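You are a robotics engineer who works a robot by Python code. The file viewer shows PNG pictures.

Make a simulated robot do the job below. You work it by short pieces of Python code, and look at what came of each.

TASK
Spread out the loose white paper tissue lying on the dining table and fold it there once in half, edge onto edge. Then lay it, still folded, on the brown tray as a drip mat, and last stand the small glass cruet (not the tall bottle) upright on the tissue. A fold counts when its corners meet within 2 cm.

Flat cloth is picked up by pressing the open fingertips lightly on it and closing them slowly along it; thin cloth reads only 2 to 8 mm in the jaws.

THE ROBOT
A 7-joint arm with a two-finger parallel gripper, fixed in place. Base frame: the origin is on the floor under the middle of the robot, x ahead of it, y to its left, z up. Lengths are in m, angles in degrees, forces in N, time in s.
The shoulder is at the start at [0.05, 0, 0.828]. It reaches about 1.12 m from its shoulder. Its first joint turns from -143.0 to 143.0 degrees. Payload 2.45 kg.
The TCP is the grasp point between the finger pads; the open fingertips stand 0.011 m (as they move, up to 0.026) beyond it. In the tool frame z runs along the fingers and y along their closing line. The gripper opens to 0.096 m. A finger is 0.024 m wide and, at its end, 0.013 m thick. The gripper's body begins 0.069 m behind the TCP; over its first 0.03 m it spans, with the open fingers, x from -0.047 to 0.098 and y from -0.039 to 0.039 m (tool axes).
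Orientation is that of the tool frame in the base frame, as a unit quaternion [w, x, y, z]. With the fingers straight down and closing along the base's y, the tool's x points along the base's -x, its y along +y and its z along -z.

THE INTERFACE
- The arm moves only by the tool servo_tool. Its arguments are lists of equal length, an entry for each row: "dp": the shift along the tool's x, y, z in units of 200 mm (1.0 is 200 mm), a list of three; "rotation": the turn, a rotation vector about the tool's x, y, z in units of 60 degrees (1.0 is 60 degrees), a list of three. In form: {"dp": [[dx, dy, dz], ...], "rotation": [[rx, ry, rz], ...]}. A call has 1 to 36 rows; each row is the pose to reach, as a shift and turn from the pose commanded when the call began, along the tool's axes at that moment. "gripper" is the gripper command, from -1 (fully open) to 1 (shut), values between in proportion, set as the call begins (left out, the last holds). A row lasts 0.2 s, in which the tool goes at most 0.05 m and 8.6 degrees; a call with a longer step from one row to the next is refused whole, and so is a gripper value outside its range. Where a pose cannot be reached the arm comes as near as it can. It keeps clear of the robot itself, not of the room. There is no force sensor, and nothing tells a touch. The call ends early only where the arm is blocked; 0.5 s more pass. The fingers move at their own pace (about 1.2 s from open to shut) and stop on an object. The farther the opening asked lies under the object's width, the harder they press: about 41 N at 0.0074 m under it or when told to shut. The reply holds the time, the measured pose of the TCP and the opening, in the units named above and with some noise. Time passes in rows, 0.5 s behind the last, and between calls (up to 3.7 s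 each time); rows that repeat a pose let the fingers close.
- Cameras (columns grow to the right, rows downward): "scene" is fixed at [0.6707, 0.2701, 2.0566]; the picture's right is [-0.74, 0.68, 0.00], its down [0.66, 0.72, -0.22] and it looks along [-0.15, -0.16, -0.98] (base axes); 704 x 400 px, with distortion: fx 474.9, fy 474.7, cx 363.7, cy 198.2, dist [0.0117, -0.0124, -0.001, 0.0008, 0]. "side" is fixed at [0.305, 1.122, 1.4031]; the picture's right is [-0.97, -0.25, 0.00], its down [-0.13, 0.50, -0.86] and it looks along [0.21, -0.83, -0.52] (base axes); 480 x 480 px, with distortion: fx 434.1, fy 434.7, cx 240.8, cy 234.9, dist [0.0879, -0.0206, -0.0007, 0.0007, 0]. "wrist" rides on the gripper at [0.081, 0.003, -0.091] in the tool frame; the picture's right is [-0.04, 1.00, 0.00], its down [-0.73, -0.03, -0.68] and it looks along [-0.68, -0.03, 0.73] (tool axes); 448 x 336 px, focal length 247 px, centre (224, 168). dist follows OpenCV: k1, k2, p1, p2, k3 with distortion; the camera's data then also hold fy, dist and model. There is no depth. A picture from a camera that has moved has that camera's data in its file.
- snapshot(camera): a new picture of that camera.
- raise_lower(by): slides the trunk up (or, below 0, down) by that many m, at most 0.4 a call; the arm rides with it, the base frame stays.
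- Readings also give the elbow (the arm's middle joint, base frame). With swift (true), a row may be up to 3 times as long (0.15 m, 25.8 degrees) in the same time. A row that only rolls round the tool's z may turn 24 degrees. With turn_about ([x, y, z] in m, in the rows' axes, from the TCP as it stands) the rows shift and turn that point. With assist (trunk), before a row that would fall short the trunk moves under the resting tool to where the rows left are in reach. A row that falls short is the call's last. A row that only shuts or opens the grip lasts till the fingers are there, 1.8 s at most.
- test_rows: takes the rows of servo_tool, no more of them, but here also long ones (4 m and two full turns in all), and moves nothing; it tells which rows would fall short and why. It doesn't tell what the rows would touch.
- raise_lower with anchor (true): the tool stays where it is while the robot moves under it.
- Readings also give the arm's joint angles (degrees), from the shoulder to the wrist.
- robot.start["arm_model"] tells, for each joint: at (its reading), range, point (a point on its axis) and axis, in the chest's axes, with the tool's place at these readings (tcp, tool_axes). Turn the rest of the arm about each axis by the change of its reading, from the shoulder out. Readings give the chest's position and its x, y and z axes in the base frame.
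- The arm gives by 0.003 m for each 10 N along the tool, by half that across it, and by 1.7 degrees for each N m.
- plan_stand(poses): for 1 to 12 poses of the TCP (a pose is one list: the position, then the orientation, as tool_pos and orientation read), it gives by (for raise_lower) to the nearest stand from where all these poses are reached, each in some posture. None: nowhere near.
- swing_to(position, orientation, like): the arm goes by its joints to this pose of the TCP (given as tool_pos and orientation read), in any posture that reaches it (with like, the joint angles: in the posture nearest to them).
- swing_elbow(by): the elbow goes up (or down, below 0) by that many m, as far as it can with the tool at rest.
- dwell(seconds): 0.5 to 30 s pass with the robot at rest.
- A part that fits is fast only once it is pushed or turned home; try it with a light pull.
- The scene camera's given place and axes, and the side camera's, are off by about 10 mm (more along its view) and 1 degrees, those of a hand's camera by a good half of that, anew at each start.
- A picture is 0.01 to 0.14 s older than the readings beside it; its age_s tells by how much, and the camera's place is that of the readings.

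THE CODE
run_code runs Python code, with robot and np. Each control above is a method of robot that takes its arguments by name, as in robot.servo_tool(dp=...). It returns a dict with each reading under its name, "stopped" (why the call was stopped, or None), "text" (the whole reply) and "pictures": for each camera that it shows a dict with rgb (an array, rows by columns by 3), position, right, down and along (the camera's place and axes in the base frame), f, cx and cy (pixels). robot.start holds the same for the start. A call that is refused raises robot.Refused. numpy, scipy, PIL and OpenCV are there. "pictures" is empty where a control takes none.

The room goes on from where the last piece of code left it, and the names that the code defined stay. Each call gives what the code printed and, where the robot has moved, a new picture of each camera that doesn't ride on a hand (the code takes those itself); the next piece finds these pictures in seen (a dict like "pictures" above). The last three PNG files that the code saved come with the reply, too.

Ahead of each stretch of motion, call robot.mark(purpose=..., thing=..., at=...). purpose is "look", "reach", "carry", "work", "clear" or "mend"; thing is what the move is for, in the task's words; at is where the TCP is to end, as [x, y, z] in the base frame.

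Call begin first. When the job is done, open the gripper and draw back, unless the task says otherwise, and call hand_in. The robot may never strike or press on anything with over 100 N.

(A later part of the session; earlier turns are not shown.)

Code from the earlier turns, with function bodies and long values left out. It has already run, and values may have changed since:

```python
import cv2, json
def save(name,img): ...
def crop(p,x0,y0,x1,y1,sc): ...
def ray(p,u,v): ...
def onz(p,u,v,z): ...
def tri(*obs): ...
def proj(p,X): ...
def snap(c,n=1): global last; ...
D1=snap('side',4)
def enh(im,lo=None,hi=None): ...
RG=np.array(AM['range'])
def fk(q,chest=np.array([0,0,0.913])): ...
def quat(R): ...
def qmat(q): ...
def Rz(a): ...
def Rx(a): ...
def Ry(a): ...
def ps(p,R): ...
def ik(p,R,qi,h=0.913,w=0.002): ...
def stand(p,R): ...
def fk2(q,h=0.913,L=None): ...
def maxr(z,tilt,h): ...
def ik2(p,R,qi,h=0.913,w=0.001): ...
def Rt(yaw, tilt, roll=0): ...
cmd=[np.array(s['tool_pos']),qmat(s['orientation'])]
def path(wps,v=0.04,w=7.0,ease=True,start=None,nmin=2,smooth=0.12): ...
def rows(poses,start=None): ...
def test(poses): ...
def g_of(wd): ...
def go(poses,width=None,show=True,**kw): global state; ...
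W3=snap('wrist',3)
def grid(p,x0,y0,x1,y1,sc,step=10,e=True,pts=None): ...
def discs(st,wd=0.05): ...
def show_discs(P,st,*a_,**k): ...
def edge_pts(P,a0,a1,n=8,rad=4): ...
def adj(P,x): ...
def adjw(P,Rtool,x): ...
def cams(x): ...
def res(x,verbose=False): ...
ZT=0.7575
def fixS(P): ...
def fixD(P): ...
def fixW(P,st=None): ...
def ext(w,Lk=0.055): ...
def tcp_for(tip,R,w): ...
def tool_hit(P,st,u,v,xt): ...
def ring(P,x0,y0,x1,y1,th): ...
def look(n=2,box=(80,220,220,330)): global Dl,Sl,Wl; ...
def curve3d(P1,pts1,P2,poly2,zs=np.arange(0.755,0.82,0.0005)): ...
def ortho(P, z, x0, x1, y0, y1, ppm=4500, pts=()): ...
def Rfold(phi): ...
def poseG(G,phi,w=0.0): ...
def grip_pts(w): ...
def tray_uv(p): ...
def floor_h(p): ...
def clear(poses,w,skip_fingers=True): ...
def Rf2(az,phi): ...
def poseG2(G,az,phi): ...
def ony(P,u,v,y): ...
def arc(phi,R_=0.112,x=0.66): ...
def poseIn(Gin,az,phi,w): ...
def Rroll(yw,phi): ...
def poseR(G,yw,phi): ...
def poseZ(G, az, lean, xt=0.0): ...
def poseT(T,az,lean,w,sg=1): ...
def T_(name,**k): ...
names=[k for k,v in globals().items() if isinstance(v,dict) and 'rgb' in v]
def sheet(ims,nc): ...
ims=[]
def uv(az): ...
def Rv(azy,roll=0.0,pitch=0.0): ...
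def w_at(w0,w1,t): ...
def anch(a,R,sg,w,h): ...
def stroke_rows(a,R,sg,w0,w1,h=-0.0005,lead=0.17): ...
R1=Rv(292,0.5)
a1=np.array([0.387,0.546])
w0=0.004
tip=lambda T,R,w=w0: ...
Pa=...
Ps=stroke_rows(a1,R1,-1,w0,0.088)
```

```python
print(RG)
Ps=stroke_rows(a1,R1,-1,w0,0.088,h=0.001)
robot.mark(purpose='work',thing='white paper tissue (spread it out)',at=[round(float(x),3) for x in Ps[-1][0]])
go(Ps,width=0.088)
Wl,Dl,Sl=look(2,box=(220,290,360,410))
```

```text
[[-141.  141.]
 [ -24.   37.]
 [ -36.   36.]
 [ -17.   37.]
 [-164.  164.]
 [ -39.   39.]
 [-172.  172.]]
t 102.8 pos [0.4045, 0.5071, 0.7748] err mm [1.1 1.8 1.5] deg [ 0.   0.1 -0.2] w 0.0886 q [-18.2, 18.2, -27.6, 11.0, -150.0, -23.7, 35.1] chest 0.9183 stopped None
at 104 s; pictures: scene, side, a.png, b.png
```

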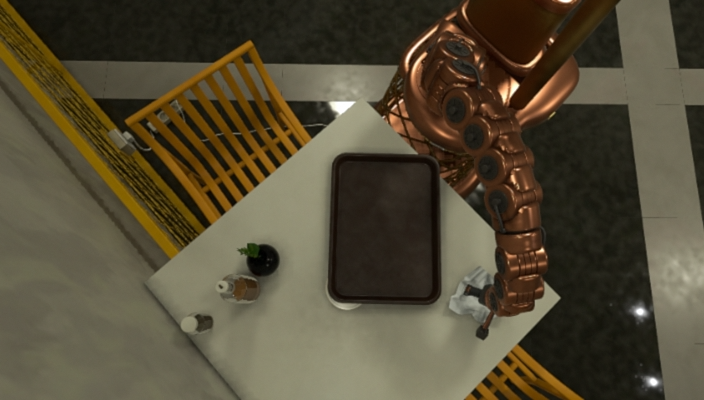

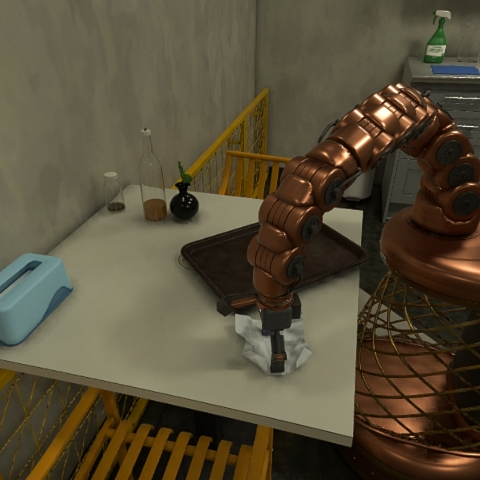

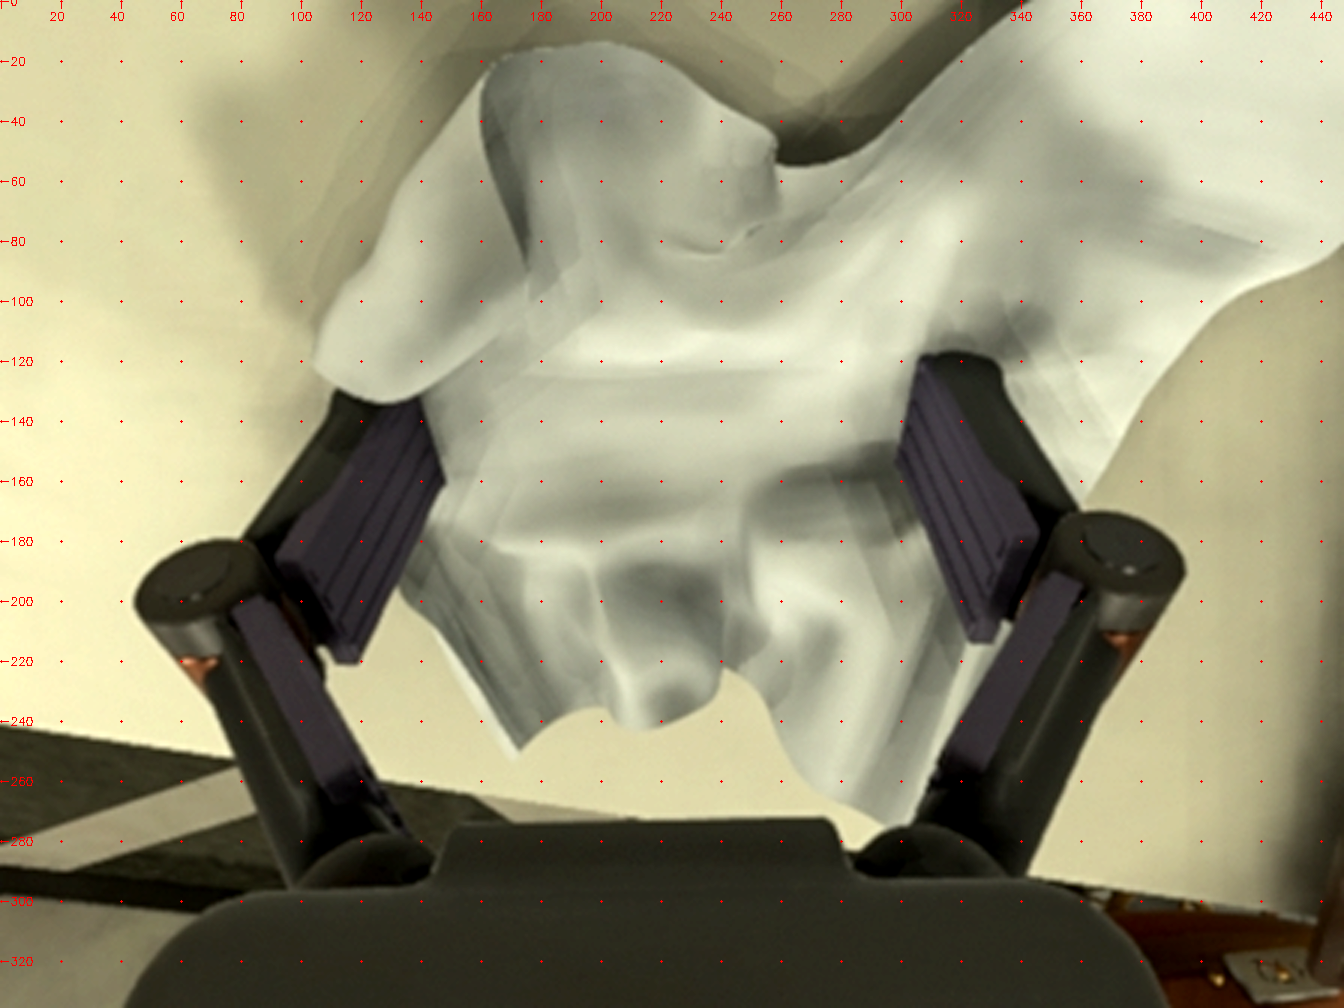

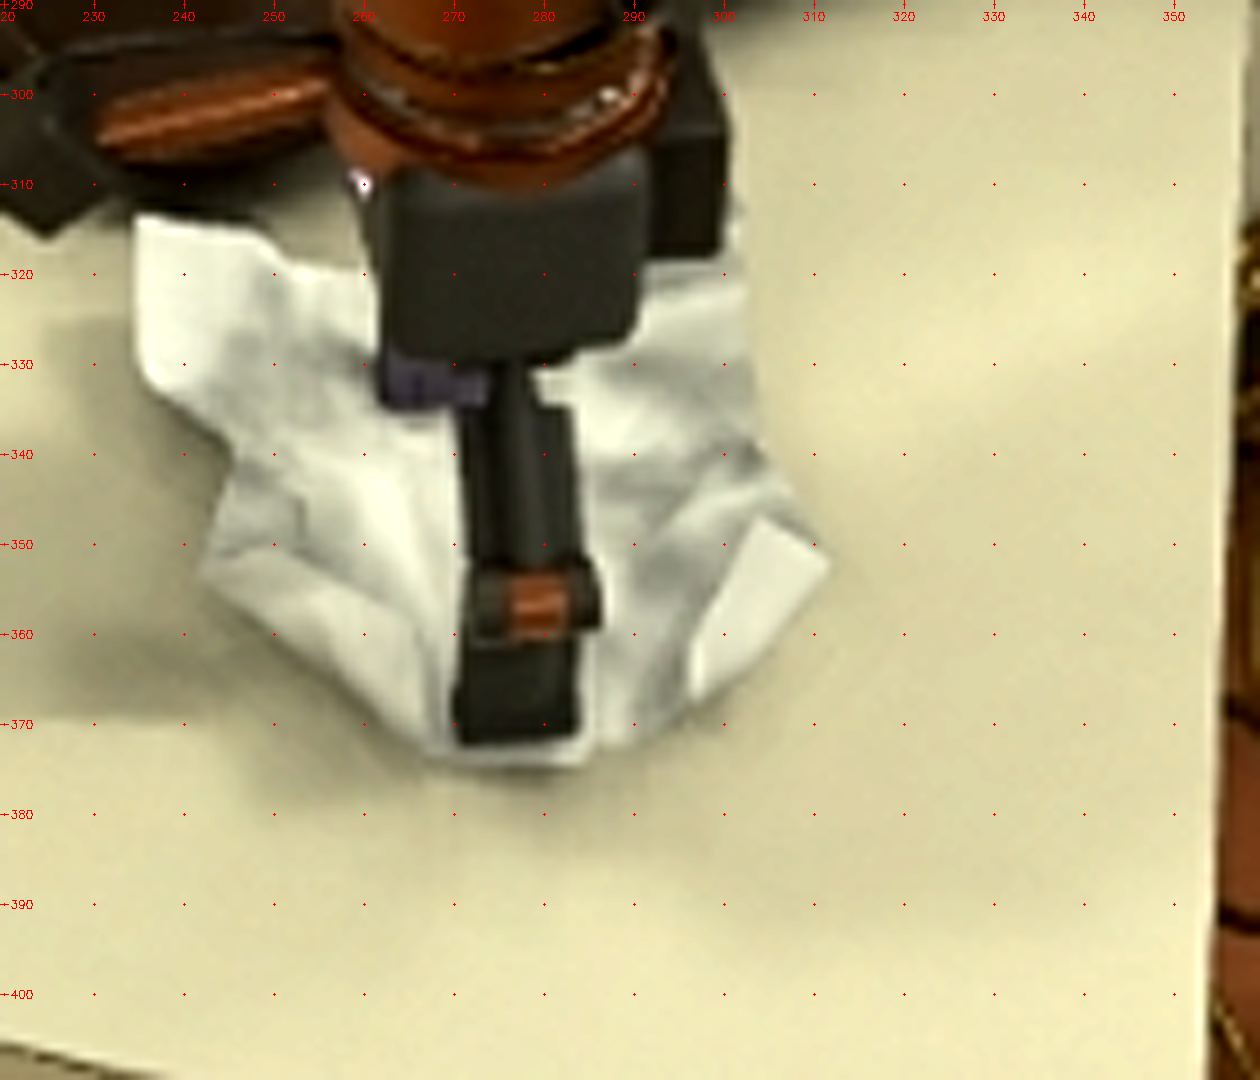

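```python
Pp=path([(cmd[0]+[0,0.001,0.02],cmd[1]),(np.array([0.41,0.52,0.84]),Rv(255))],v=0.025,w=8)
robot.mark(purpose='reach',thing='white paper tissue (folded-in corner)',at=[0.41,0.52,0.84])
go(Pp)
V31=look(4,box=(215,290,345,400))
save('c.png',grid(Sl,430,240,550,350,9))
```

```text
t 105.5 pos [0.4106, 0.5202, 0.8378] err mm [ 0.6  0.2 -2.2] deg [ 0.1 -0.  -0.2] w 0.0876 q [-23.7, 17.5, -22.6, 10.1, -153.9, -26.4, 72.1] chest 0.9184 stopped None
at 106 s; pictures: scene, side, a.png, b.png, c.png
```

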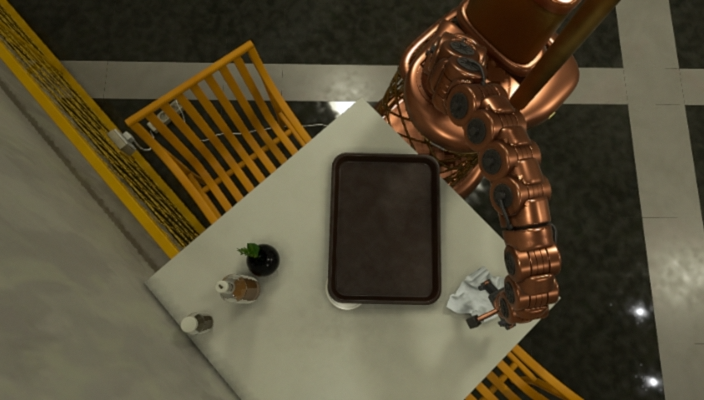

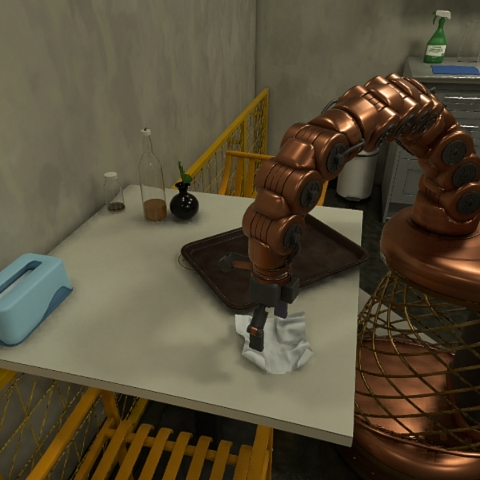

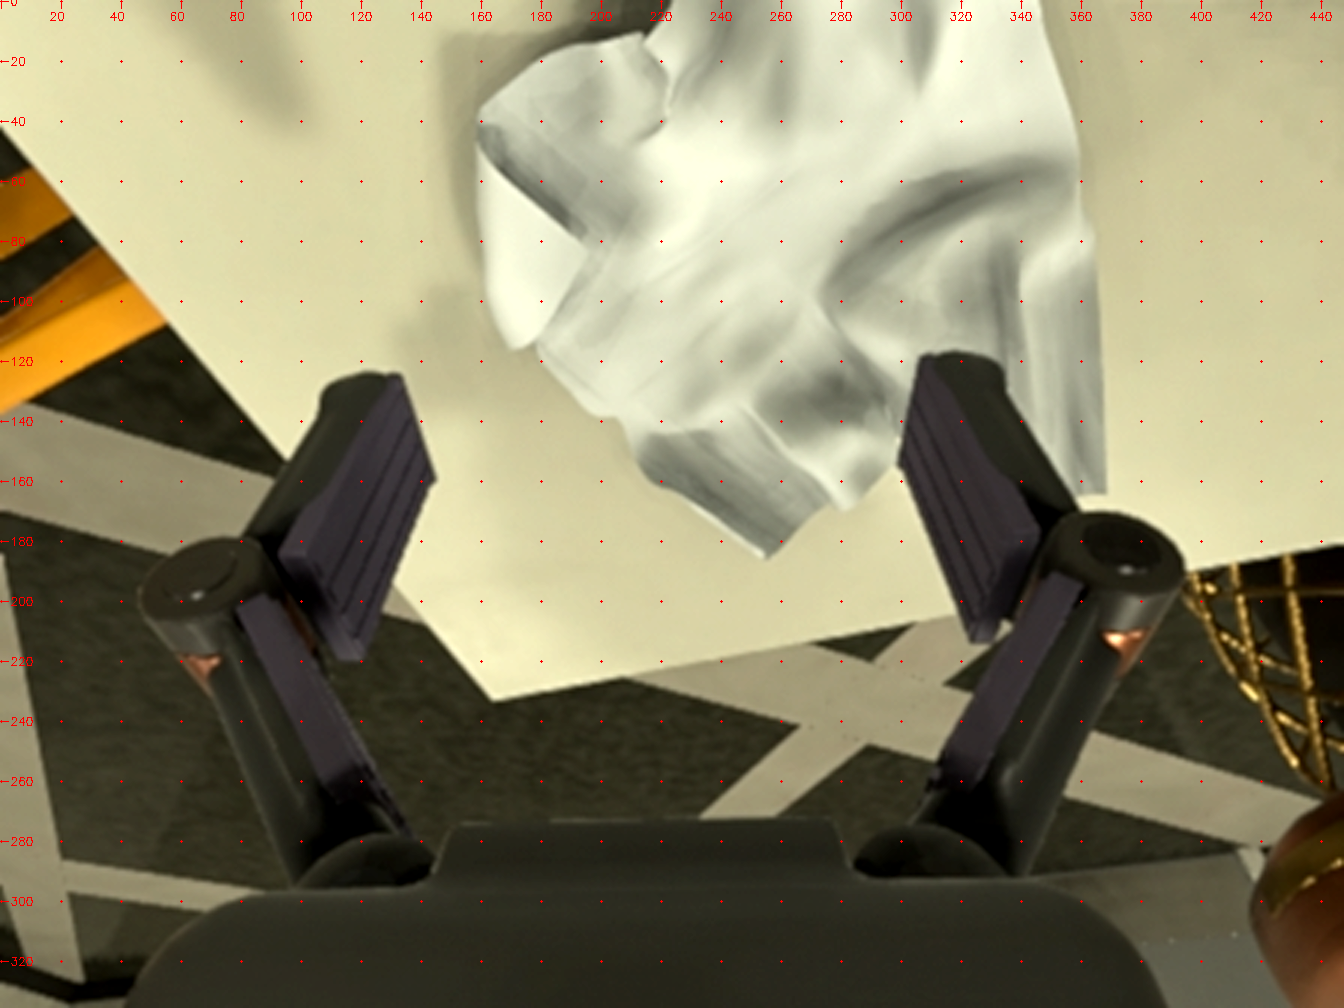

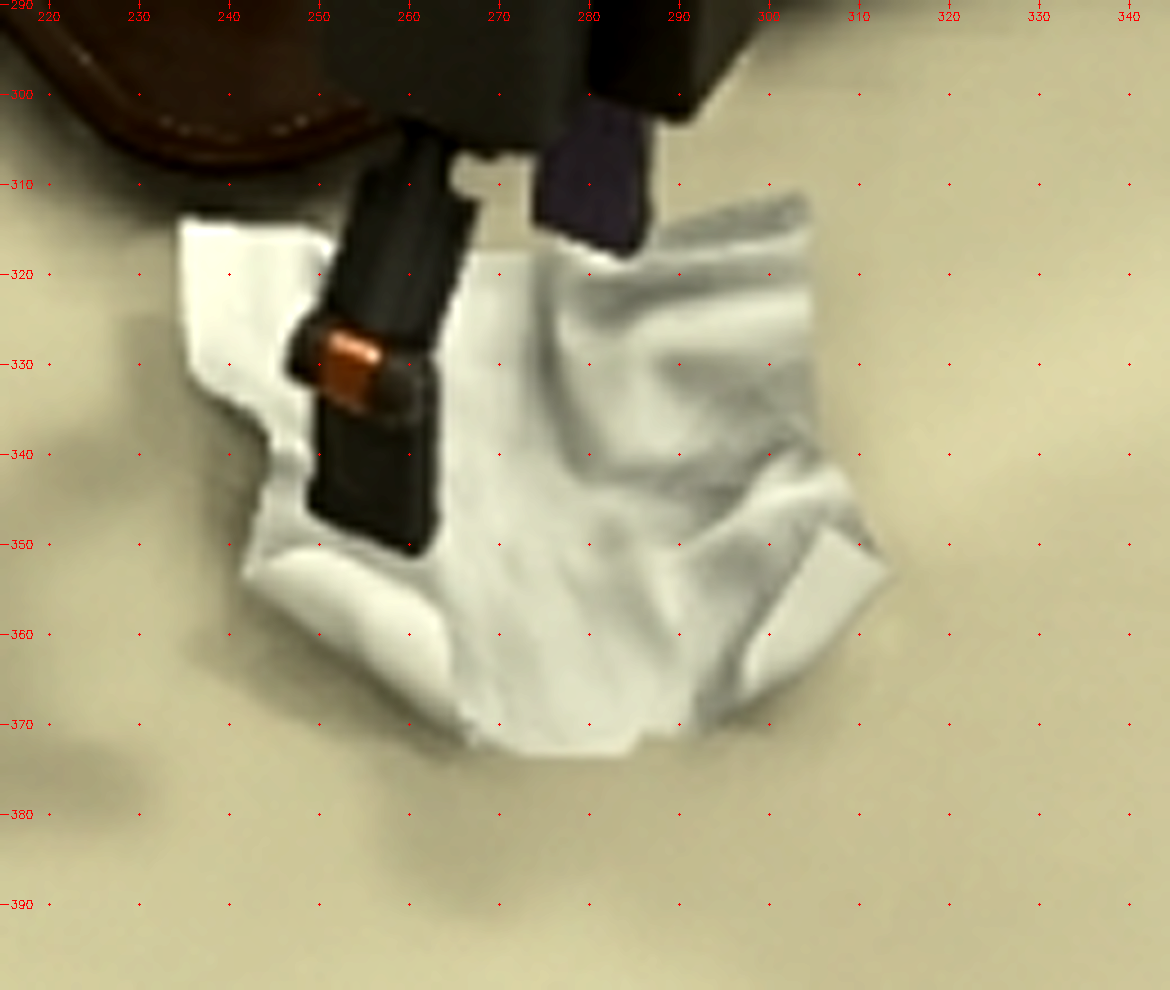

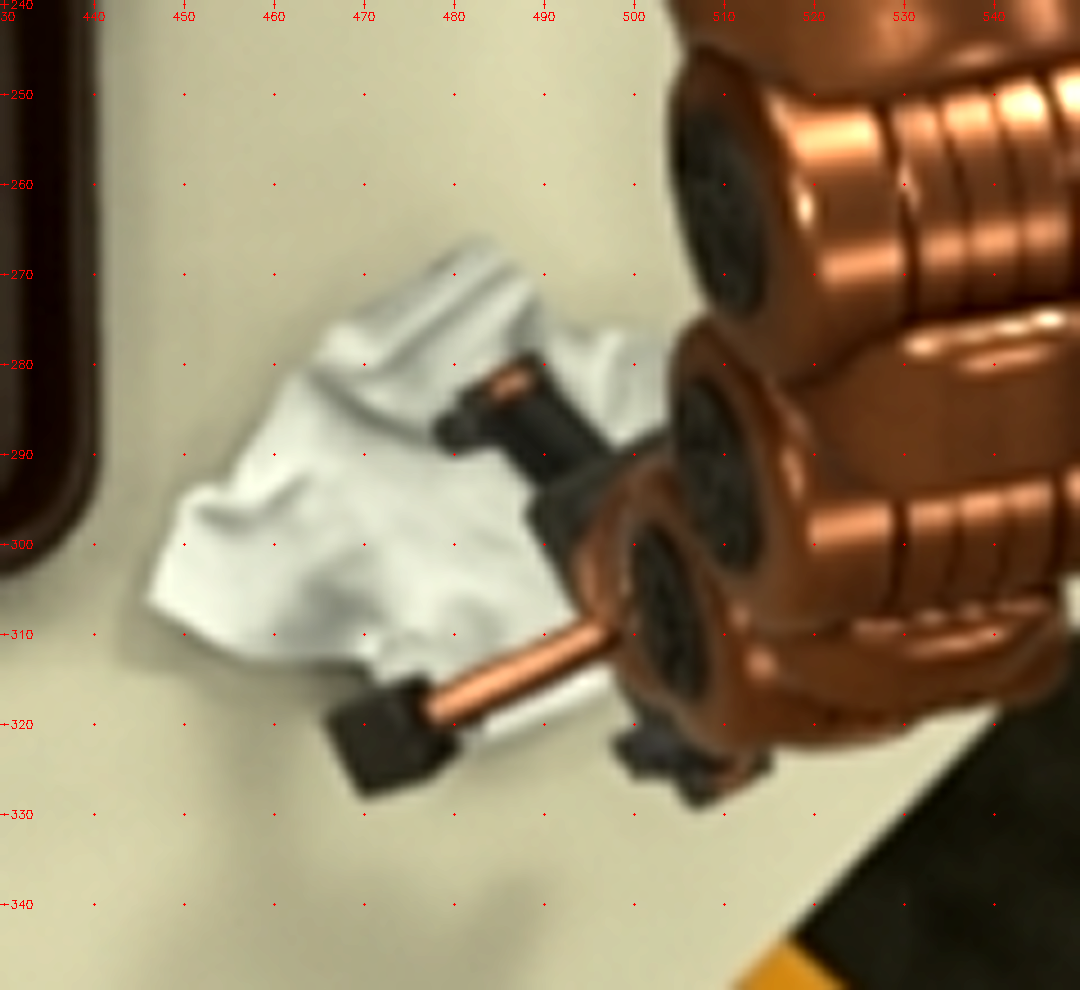

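```python
W,D,S=V31
B=T_('B',D=(234.5,313.5),S=(446,306))
A=T_('A',D=(304,311),W=(368,164),S=(483,266))
Ct=T_('Ctip',D=(260,356),W=(195,80))
Ch1=T_('Ch1',D=(241.5,353),W=(159,38),S=(483,323))
Ch2=T_('Ch2',D=(265,370),W=(171,116))
Dt=T_('Dtip',D=(306,348),W=(255,186))
Dh1=T_('Dh1',D=(296,368),W=(216,158))
T_('Dh2',D=(313,353),W=(255,186))
T_('BChump',D=(244.5,340),W=(214,11),S=(470,313))
T_('BCb',D=(236,332),S=(457,313))
T_('ADmid',D=(308,342),W=(282,170))
for u,v in [(195,80),(205,139),(179,114),(275,98),(360,70)]: print((u,v),onz(W,u,v,ZT+0.003).round(4),onz(W,u,v,ZT+0.02).round(4))
save('a.png',ortho(W,ZT+0.008,0.29,0.50,0.39,0.61))
save('b.png',ortho(D,ZT+0.008,0.29,0.52,0.37,0.61))
```

```text
B [0.4961 0.4491 0.7848] h 27 [0.6 0.6]
A [0.3542 0.4386 0.8145] h 57 [0.5 0.4 0.7]
Ctip [0.4219 0.5358 0.7689] h 11 [0.1 0.1]
Ch1 [0.4547 0.5459 0.7781] h 21 [1.2 1.6 1.6]
Ch2 [0.4035 0.5646 0.7687] h 11 [2.7 2.7]
Dtip [0.3369 0.5166 0.7954] h 38 [2.2 2.2]
Dh1 [0.3507 0.5449 0.7674] h 10 [0.9 0.9]
Dh2 [0.3241 0.5172 0.7852] h 28 [0.7 0.7]
BChump [0.459  0.5083 0.7747] h 17 [0.7 2.3 2. ]
BCb [0.4842 0.4839 0.7675] h 10 [0.2 0.2]
ADmid [0.3367 0.4918 0.7856] h 28 [0.6 0.6]
(195, 80) [0.4186 0.5378 0.7605] [0.425  0.5337 0.7775]
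(205, 139) [0.3674 0.5488 0.7605] [0.3789 0.5437 0.7775]
(179, 114) [0.3965 0.5602 0.7605] [0.4051 0.5539 0.7775]
(275, 98) [0.3877 0.4851 0.7605] [0.3972 0.4862 0.7775]
(360, 70) [0.3913 0.4248 0.7605] [0.4004 0.4319 0.7775]
at 106 s; pictures: a.png, b.png
```

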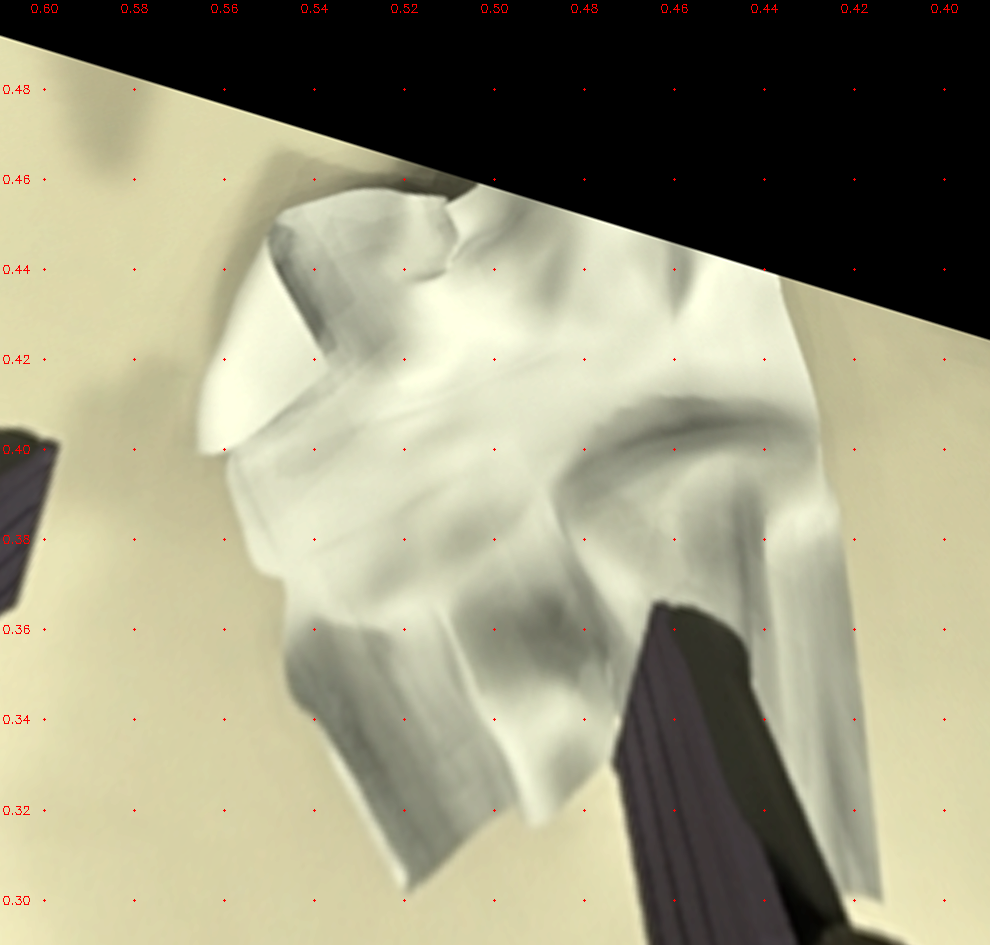

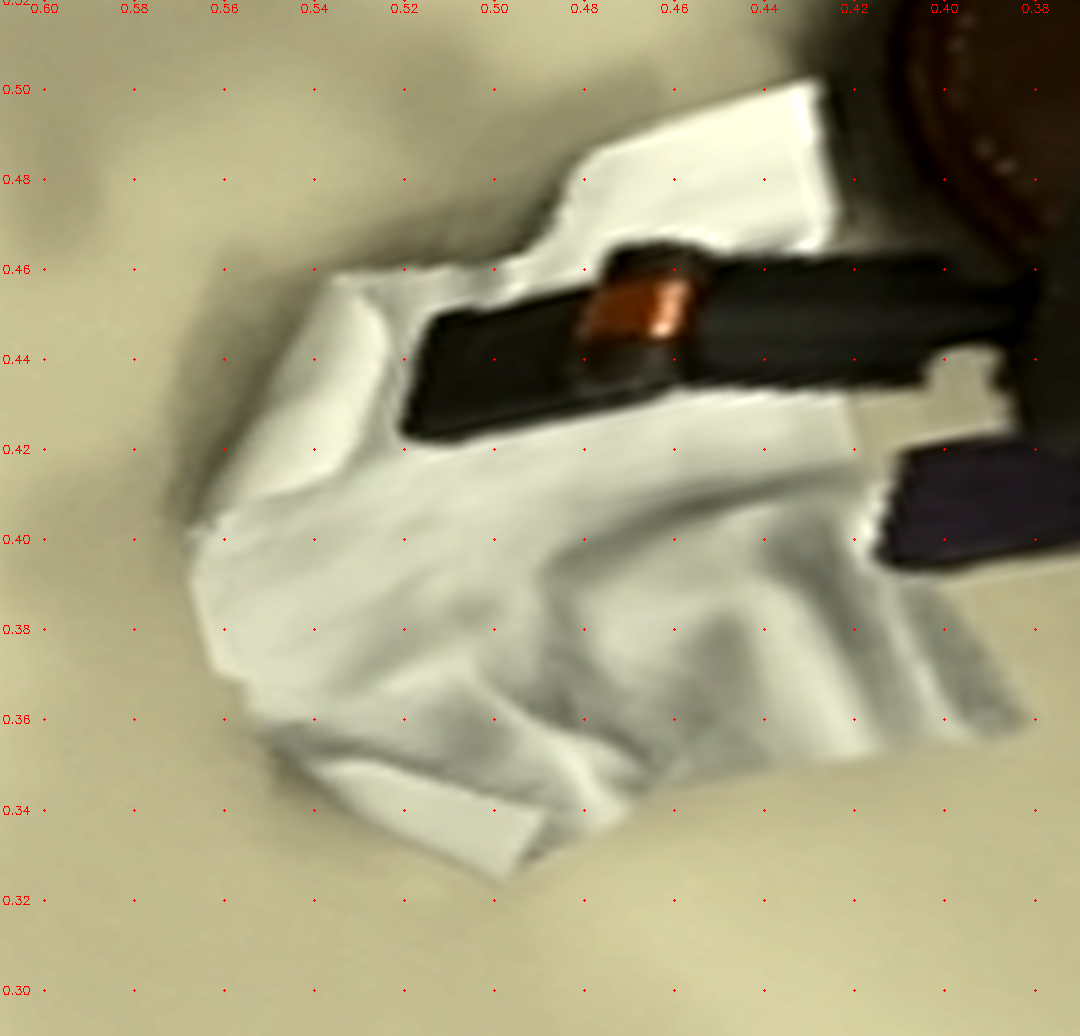

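```python
R2=Rv(248,-0.5);n2=uv(68);w0=0.02
a2=np.array([0.422,0.536,0])-n2*(0.007+0.013+w0)
Pa=path([anch(a2,R2,1,w0,0.03),anch(a2,R2,1,w0,0.008)],v=0.015,w=7)+[anch(a2,R2,1,w0,0.003),anch(a2,R2,1,w0,0.001)]
print(a2,test(Pa),len(Pa))
robot.mark(purpose='reach',thing='white paper tissue (folded-in corner)',at=[round(float(x),3) for x in Pa[-1][0]])
go(Pa,width=w0)
V32=look(3,box=(215,290,345,400))
```

```text
[0.407  0.4989 0.    ] every row is in reach 8
t 107.3 pos [0.4106, 0.5085, 0.7871] err mm [-0.1  0.5  2.5] deg [-0.3  0.   0.1] w 0.0205 q [-21.6, 17.8, -24.9, 11.8, -151.3, -23.6, 76.9] chest 0.9172 stopped None
at 108 s; pictures: scene, side, a.png, b.png
```

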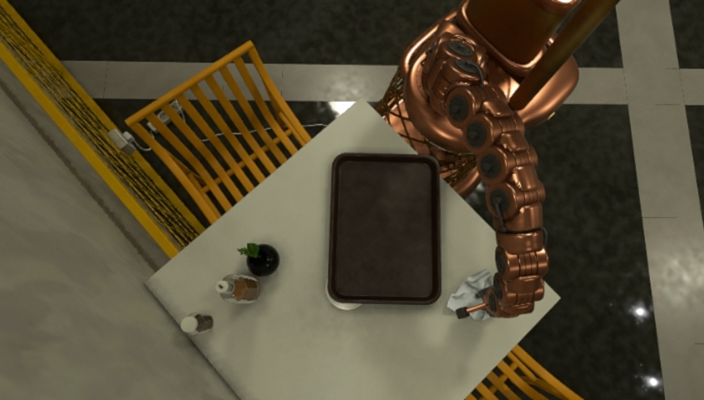

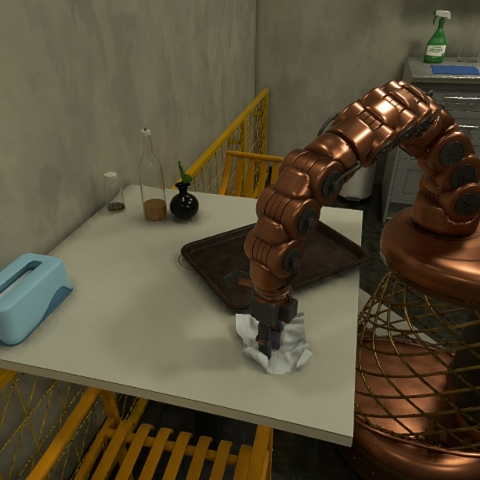

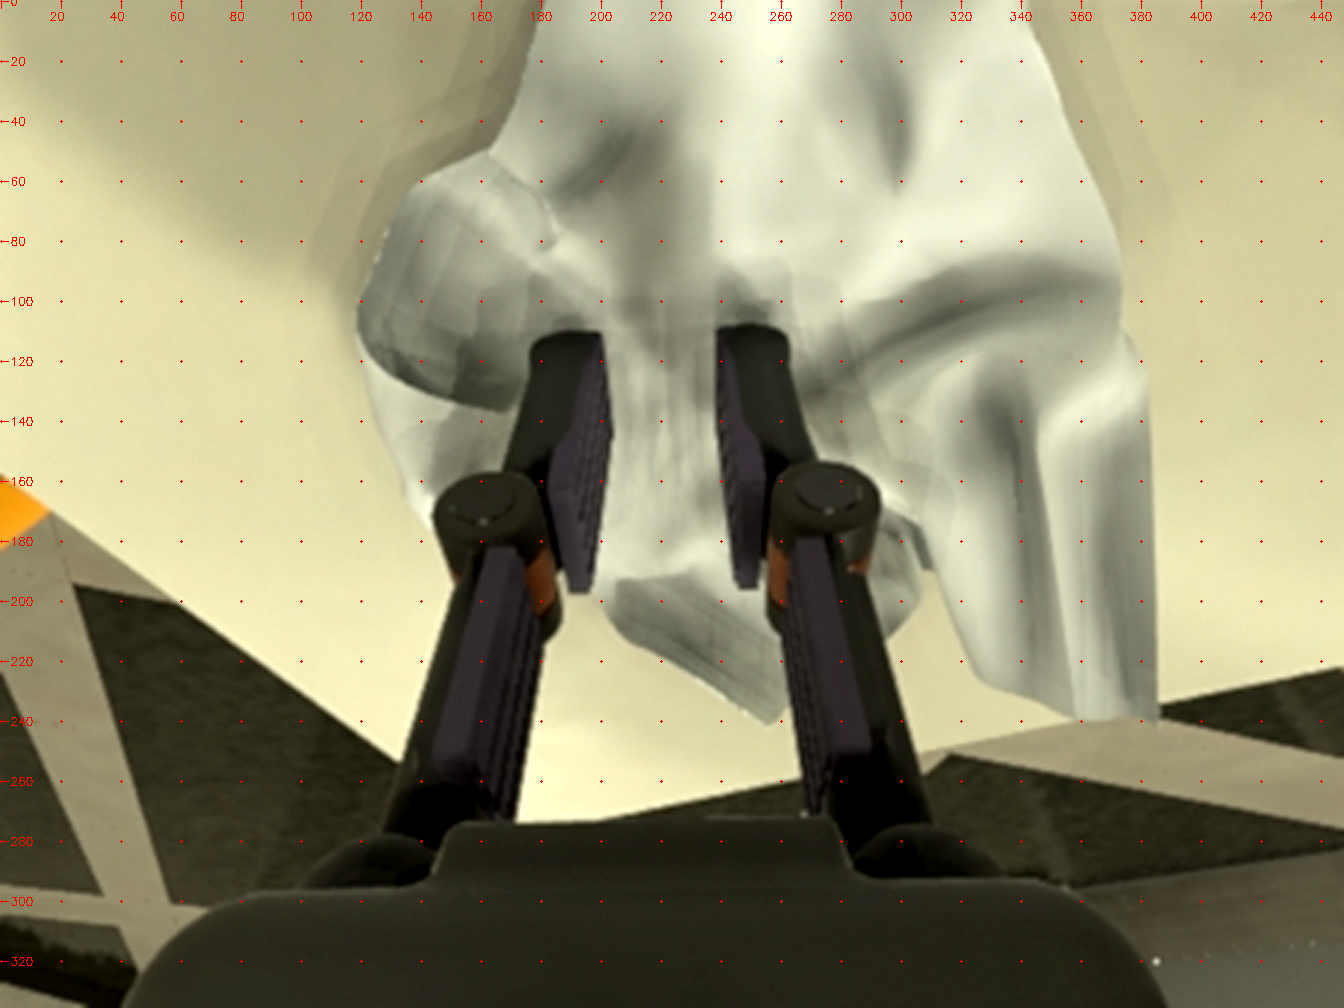

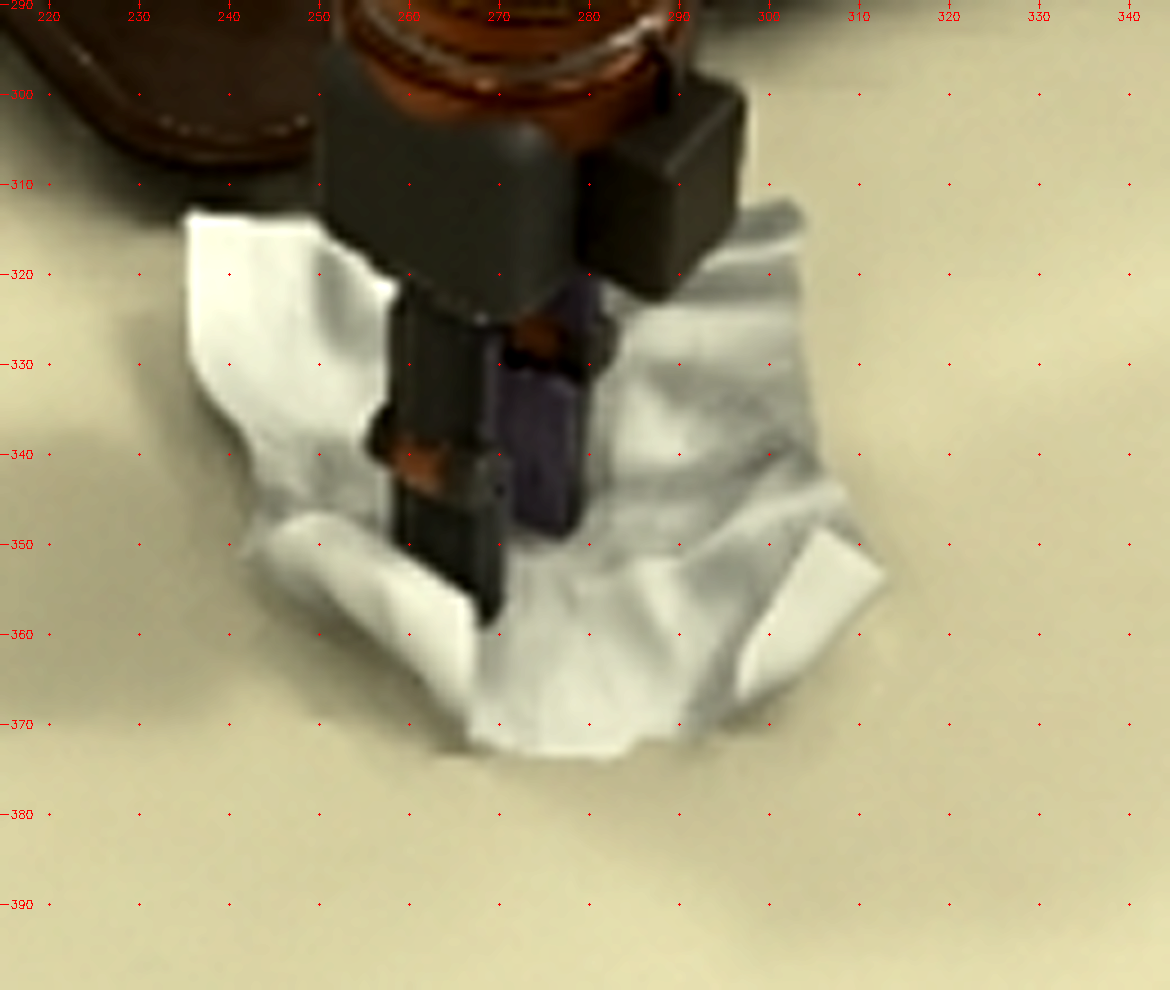

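```python
Ps=[anch(a2,R2,1,w,0.001) for w in (0.036,0.045)]
robot.mark(purpose='work',thing='white paper tissue (open the folded-in corner)',at=[round(float(x),3) for x in anch(a2,R2,1,0.08,0.001)[0]])
go(Ps,width=0.045)
V33=look(3,box=(215,290,345,400))
```

```text
t 108.4 pos [0.4154, 0.5204, 0.7853] err mm [0.  0.8 2. ] deg [-0.1  0.1 -0. ] w 0.0449 q [-21.3, 19.0, -24.5, 10.3, -154.5, -24.4, 79.4] chest 0.9169 stopped None
at 109 s; pictures: scene, side, a.png, b.png
```

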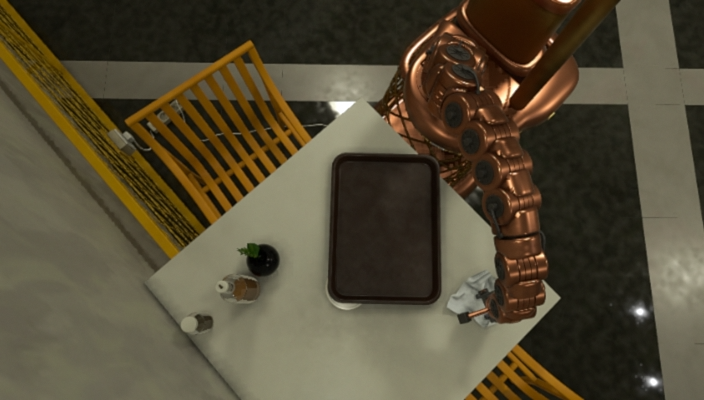

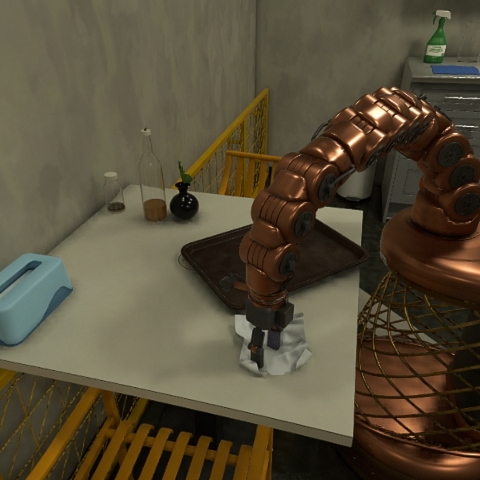

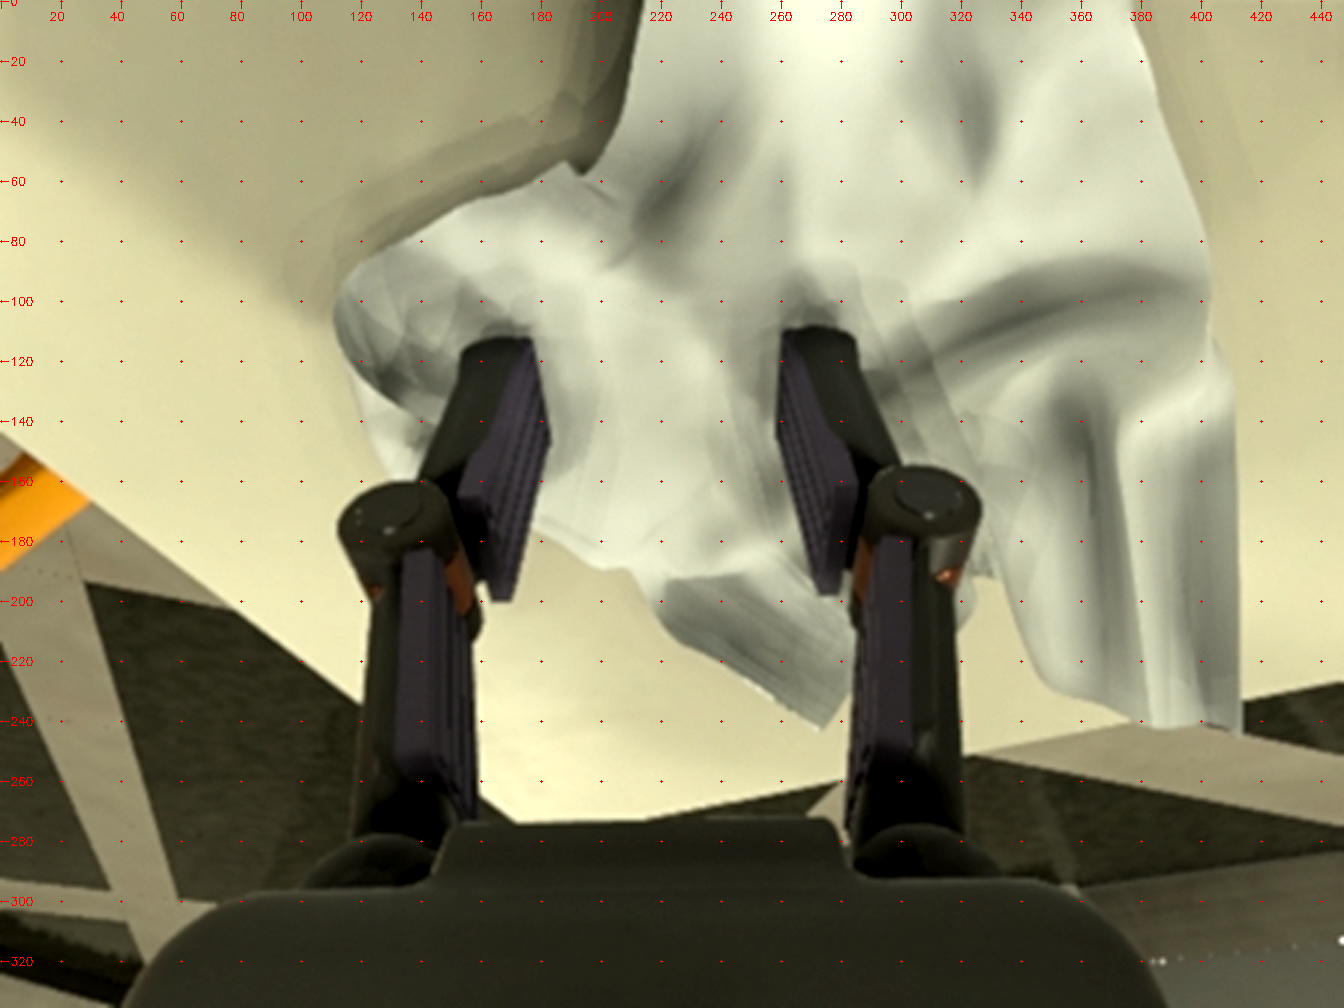

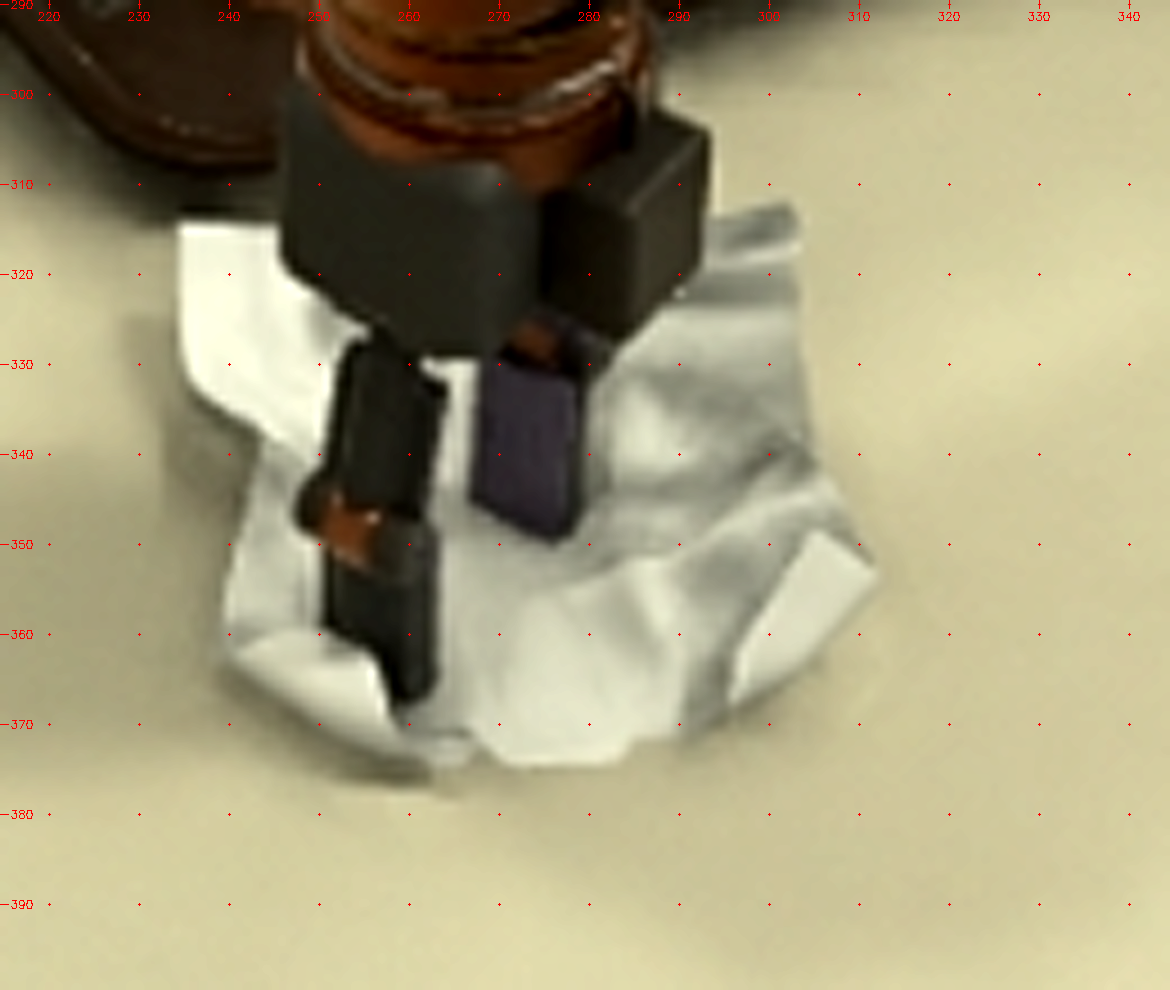

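```python
Ps=stroke_rows(a2,R2,1,0.045,0.09,h=0.0005,lead=0.25)
go(Ps,width=0.09)
V34=look(3,box=(215,290,345,400))
```

```text
t 109.8 pos [0.4248, 0.543, 0.7741] err mm [1.  2.5 2.1] deg [0.1 0.1 0.1] w 0.0903 q [-22.0, 21.5, -23.4, 7.8, -161.2, -25.7, 83.7] chest 0.9168 stopped None
at 110 s; pictures: scene, side, a.png, b.png
```

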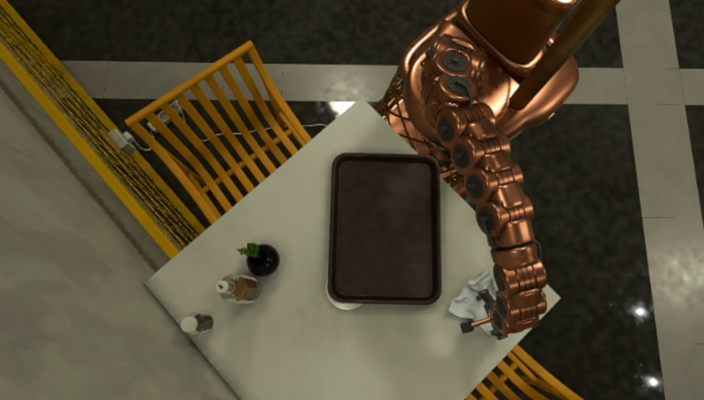

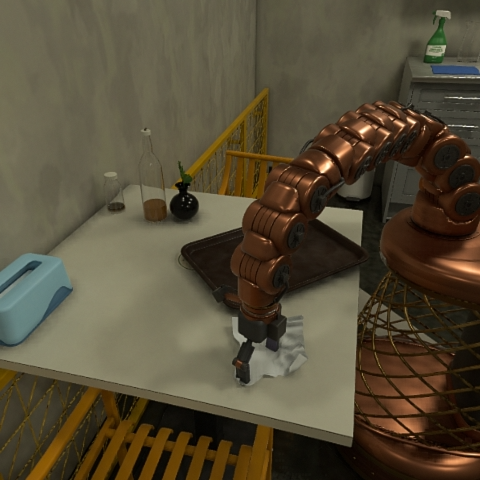

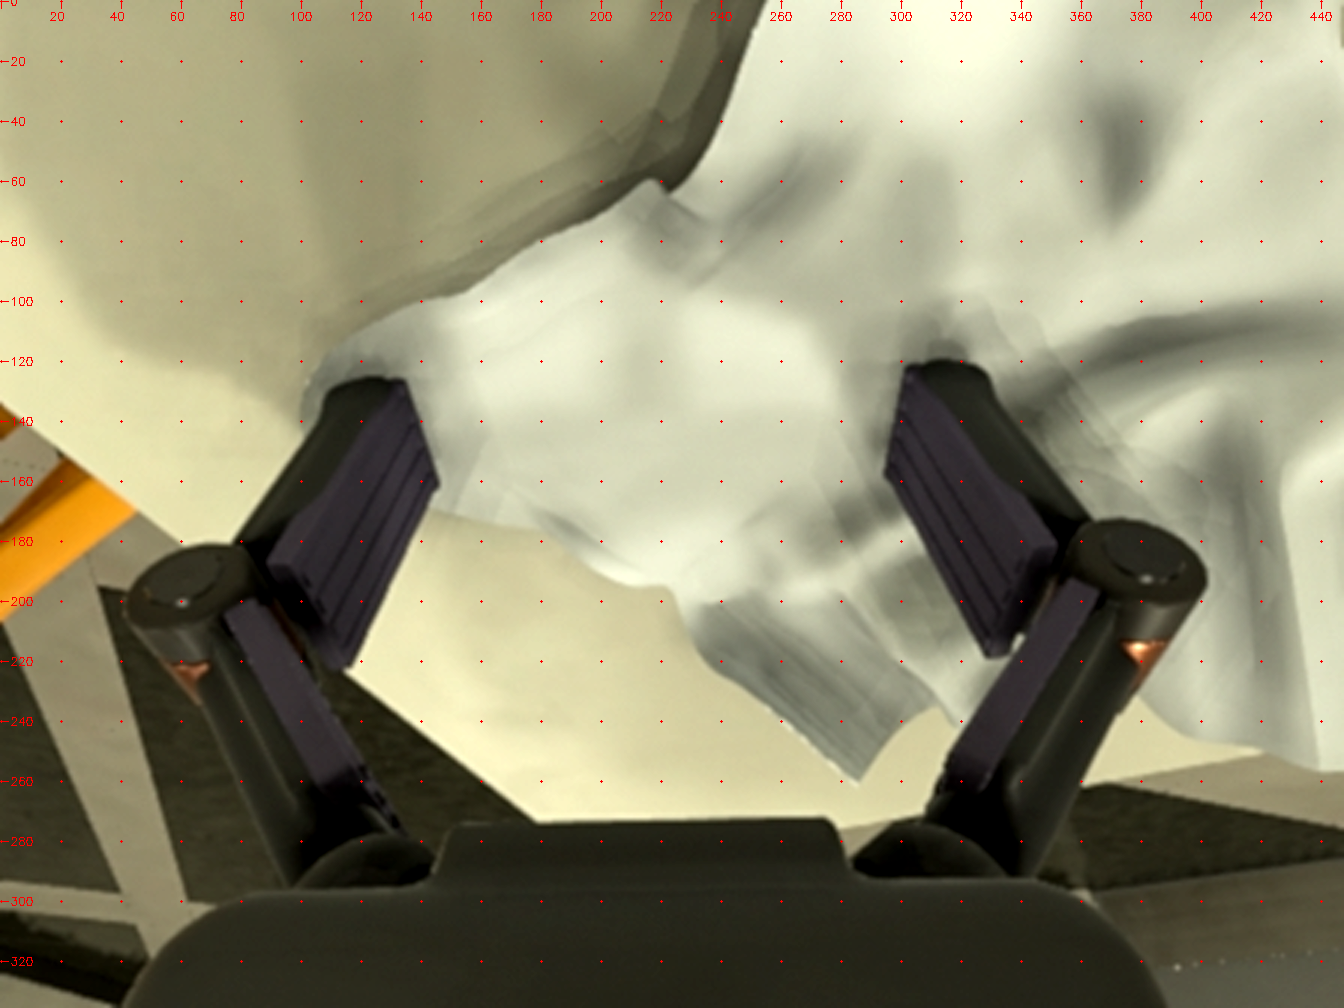

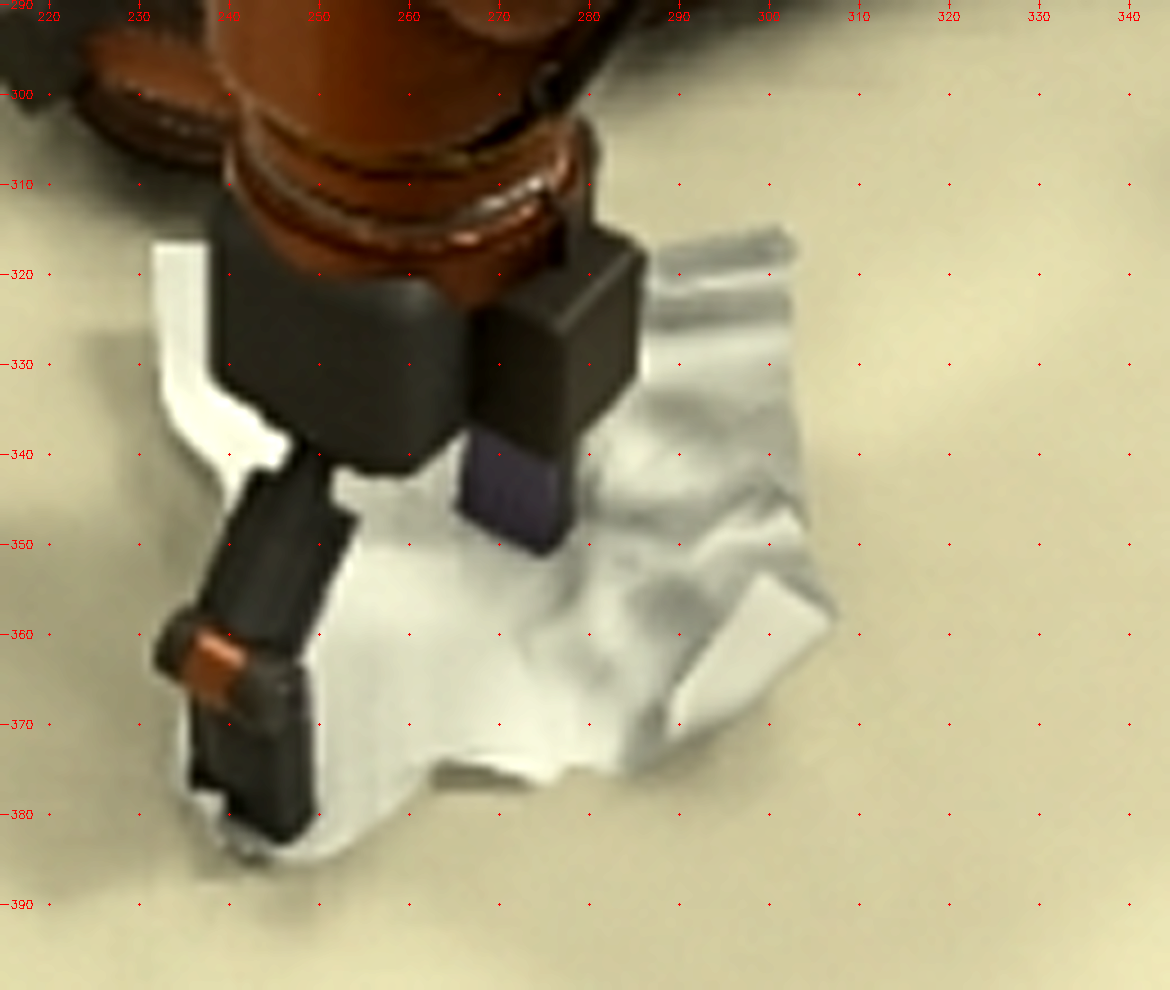

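```python
go([anch(a2,R2,1,0.096,0.0)],gripper=-1.0)
V35=look(3,box=(215,330,295,400))
```

```text
t 110.7 pos [0.4264, 0.5452, 0.7711] err mm [1.4 1.9 2.2] deg [ 0.1 -0.   0.1] w 0.0961 q [-22.2, 21.8, -23.2, 7.5, -162.0, -25.8, 84.1] chest 0.9169 stopped None
at 111 s; pictures: scene, side, a.png, b.png
```

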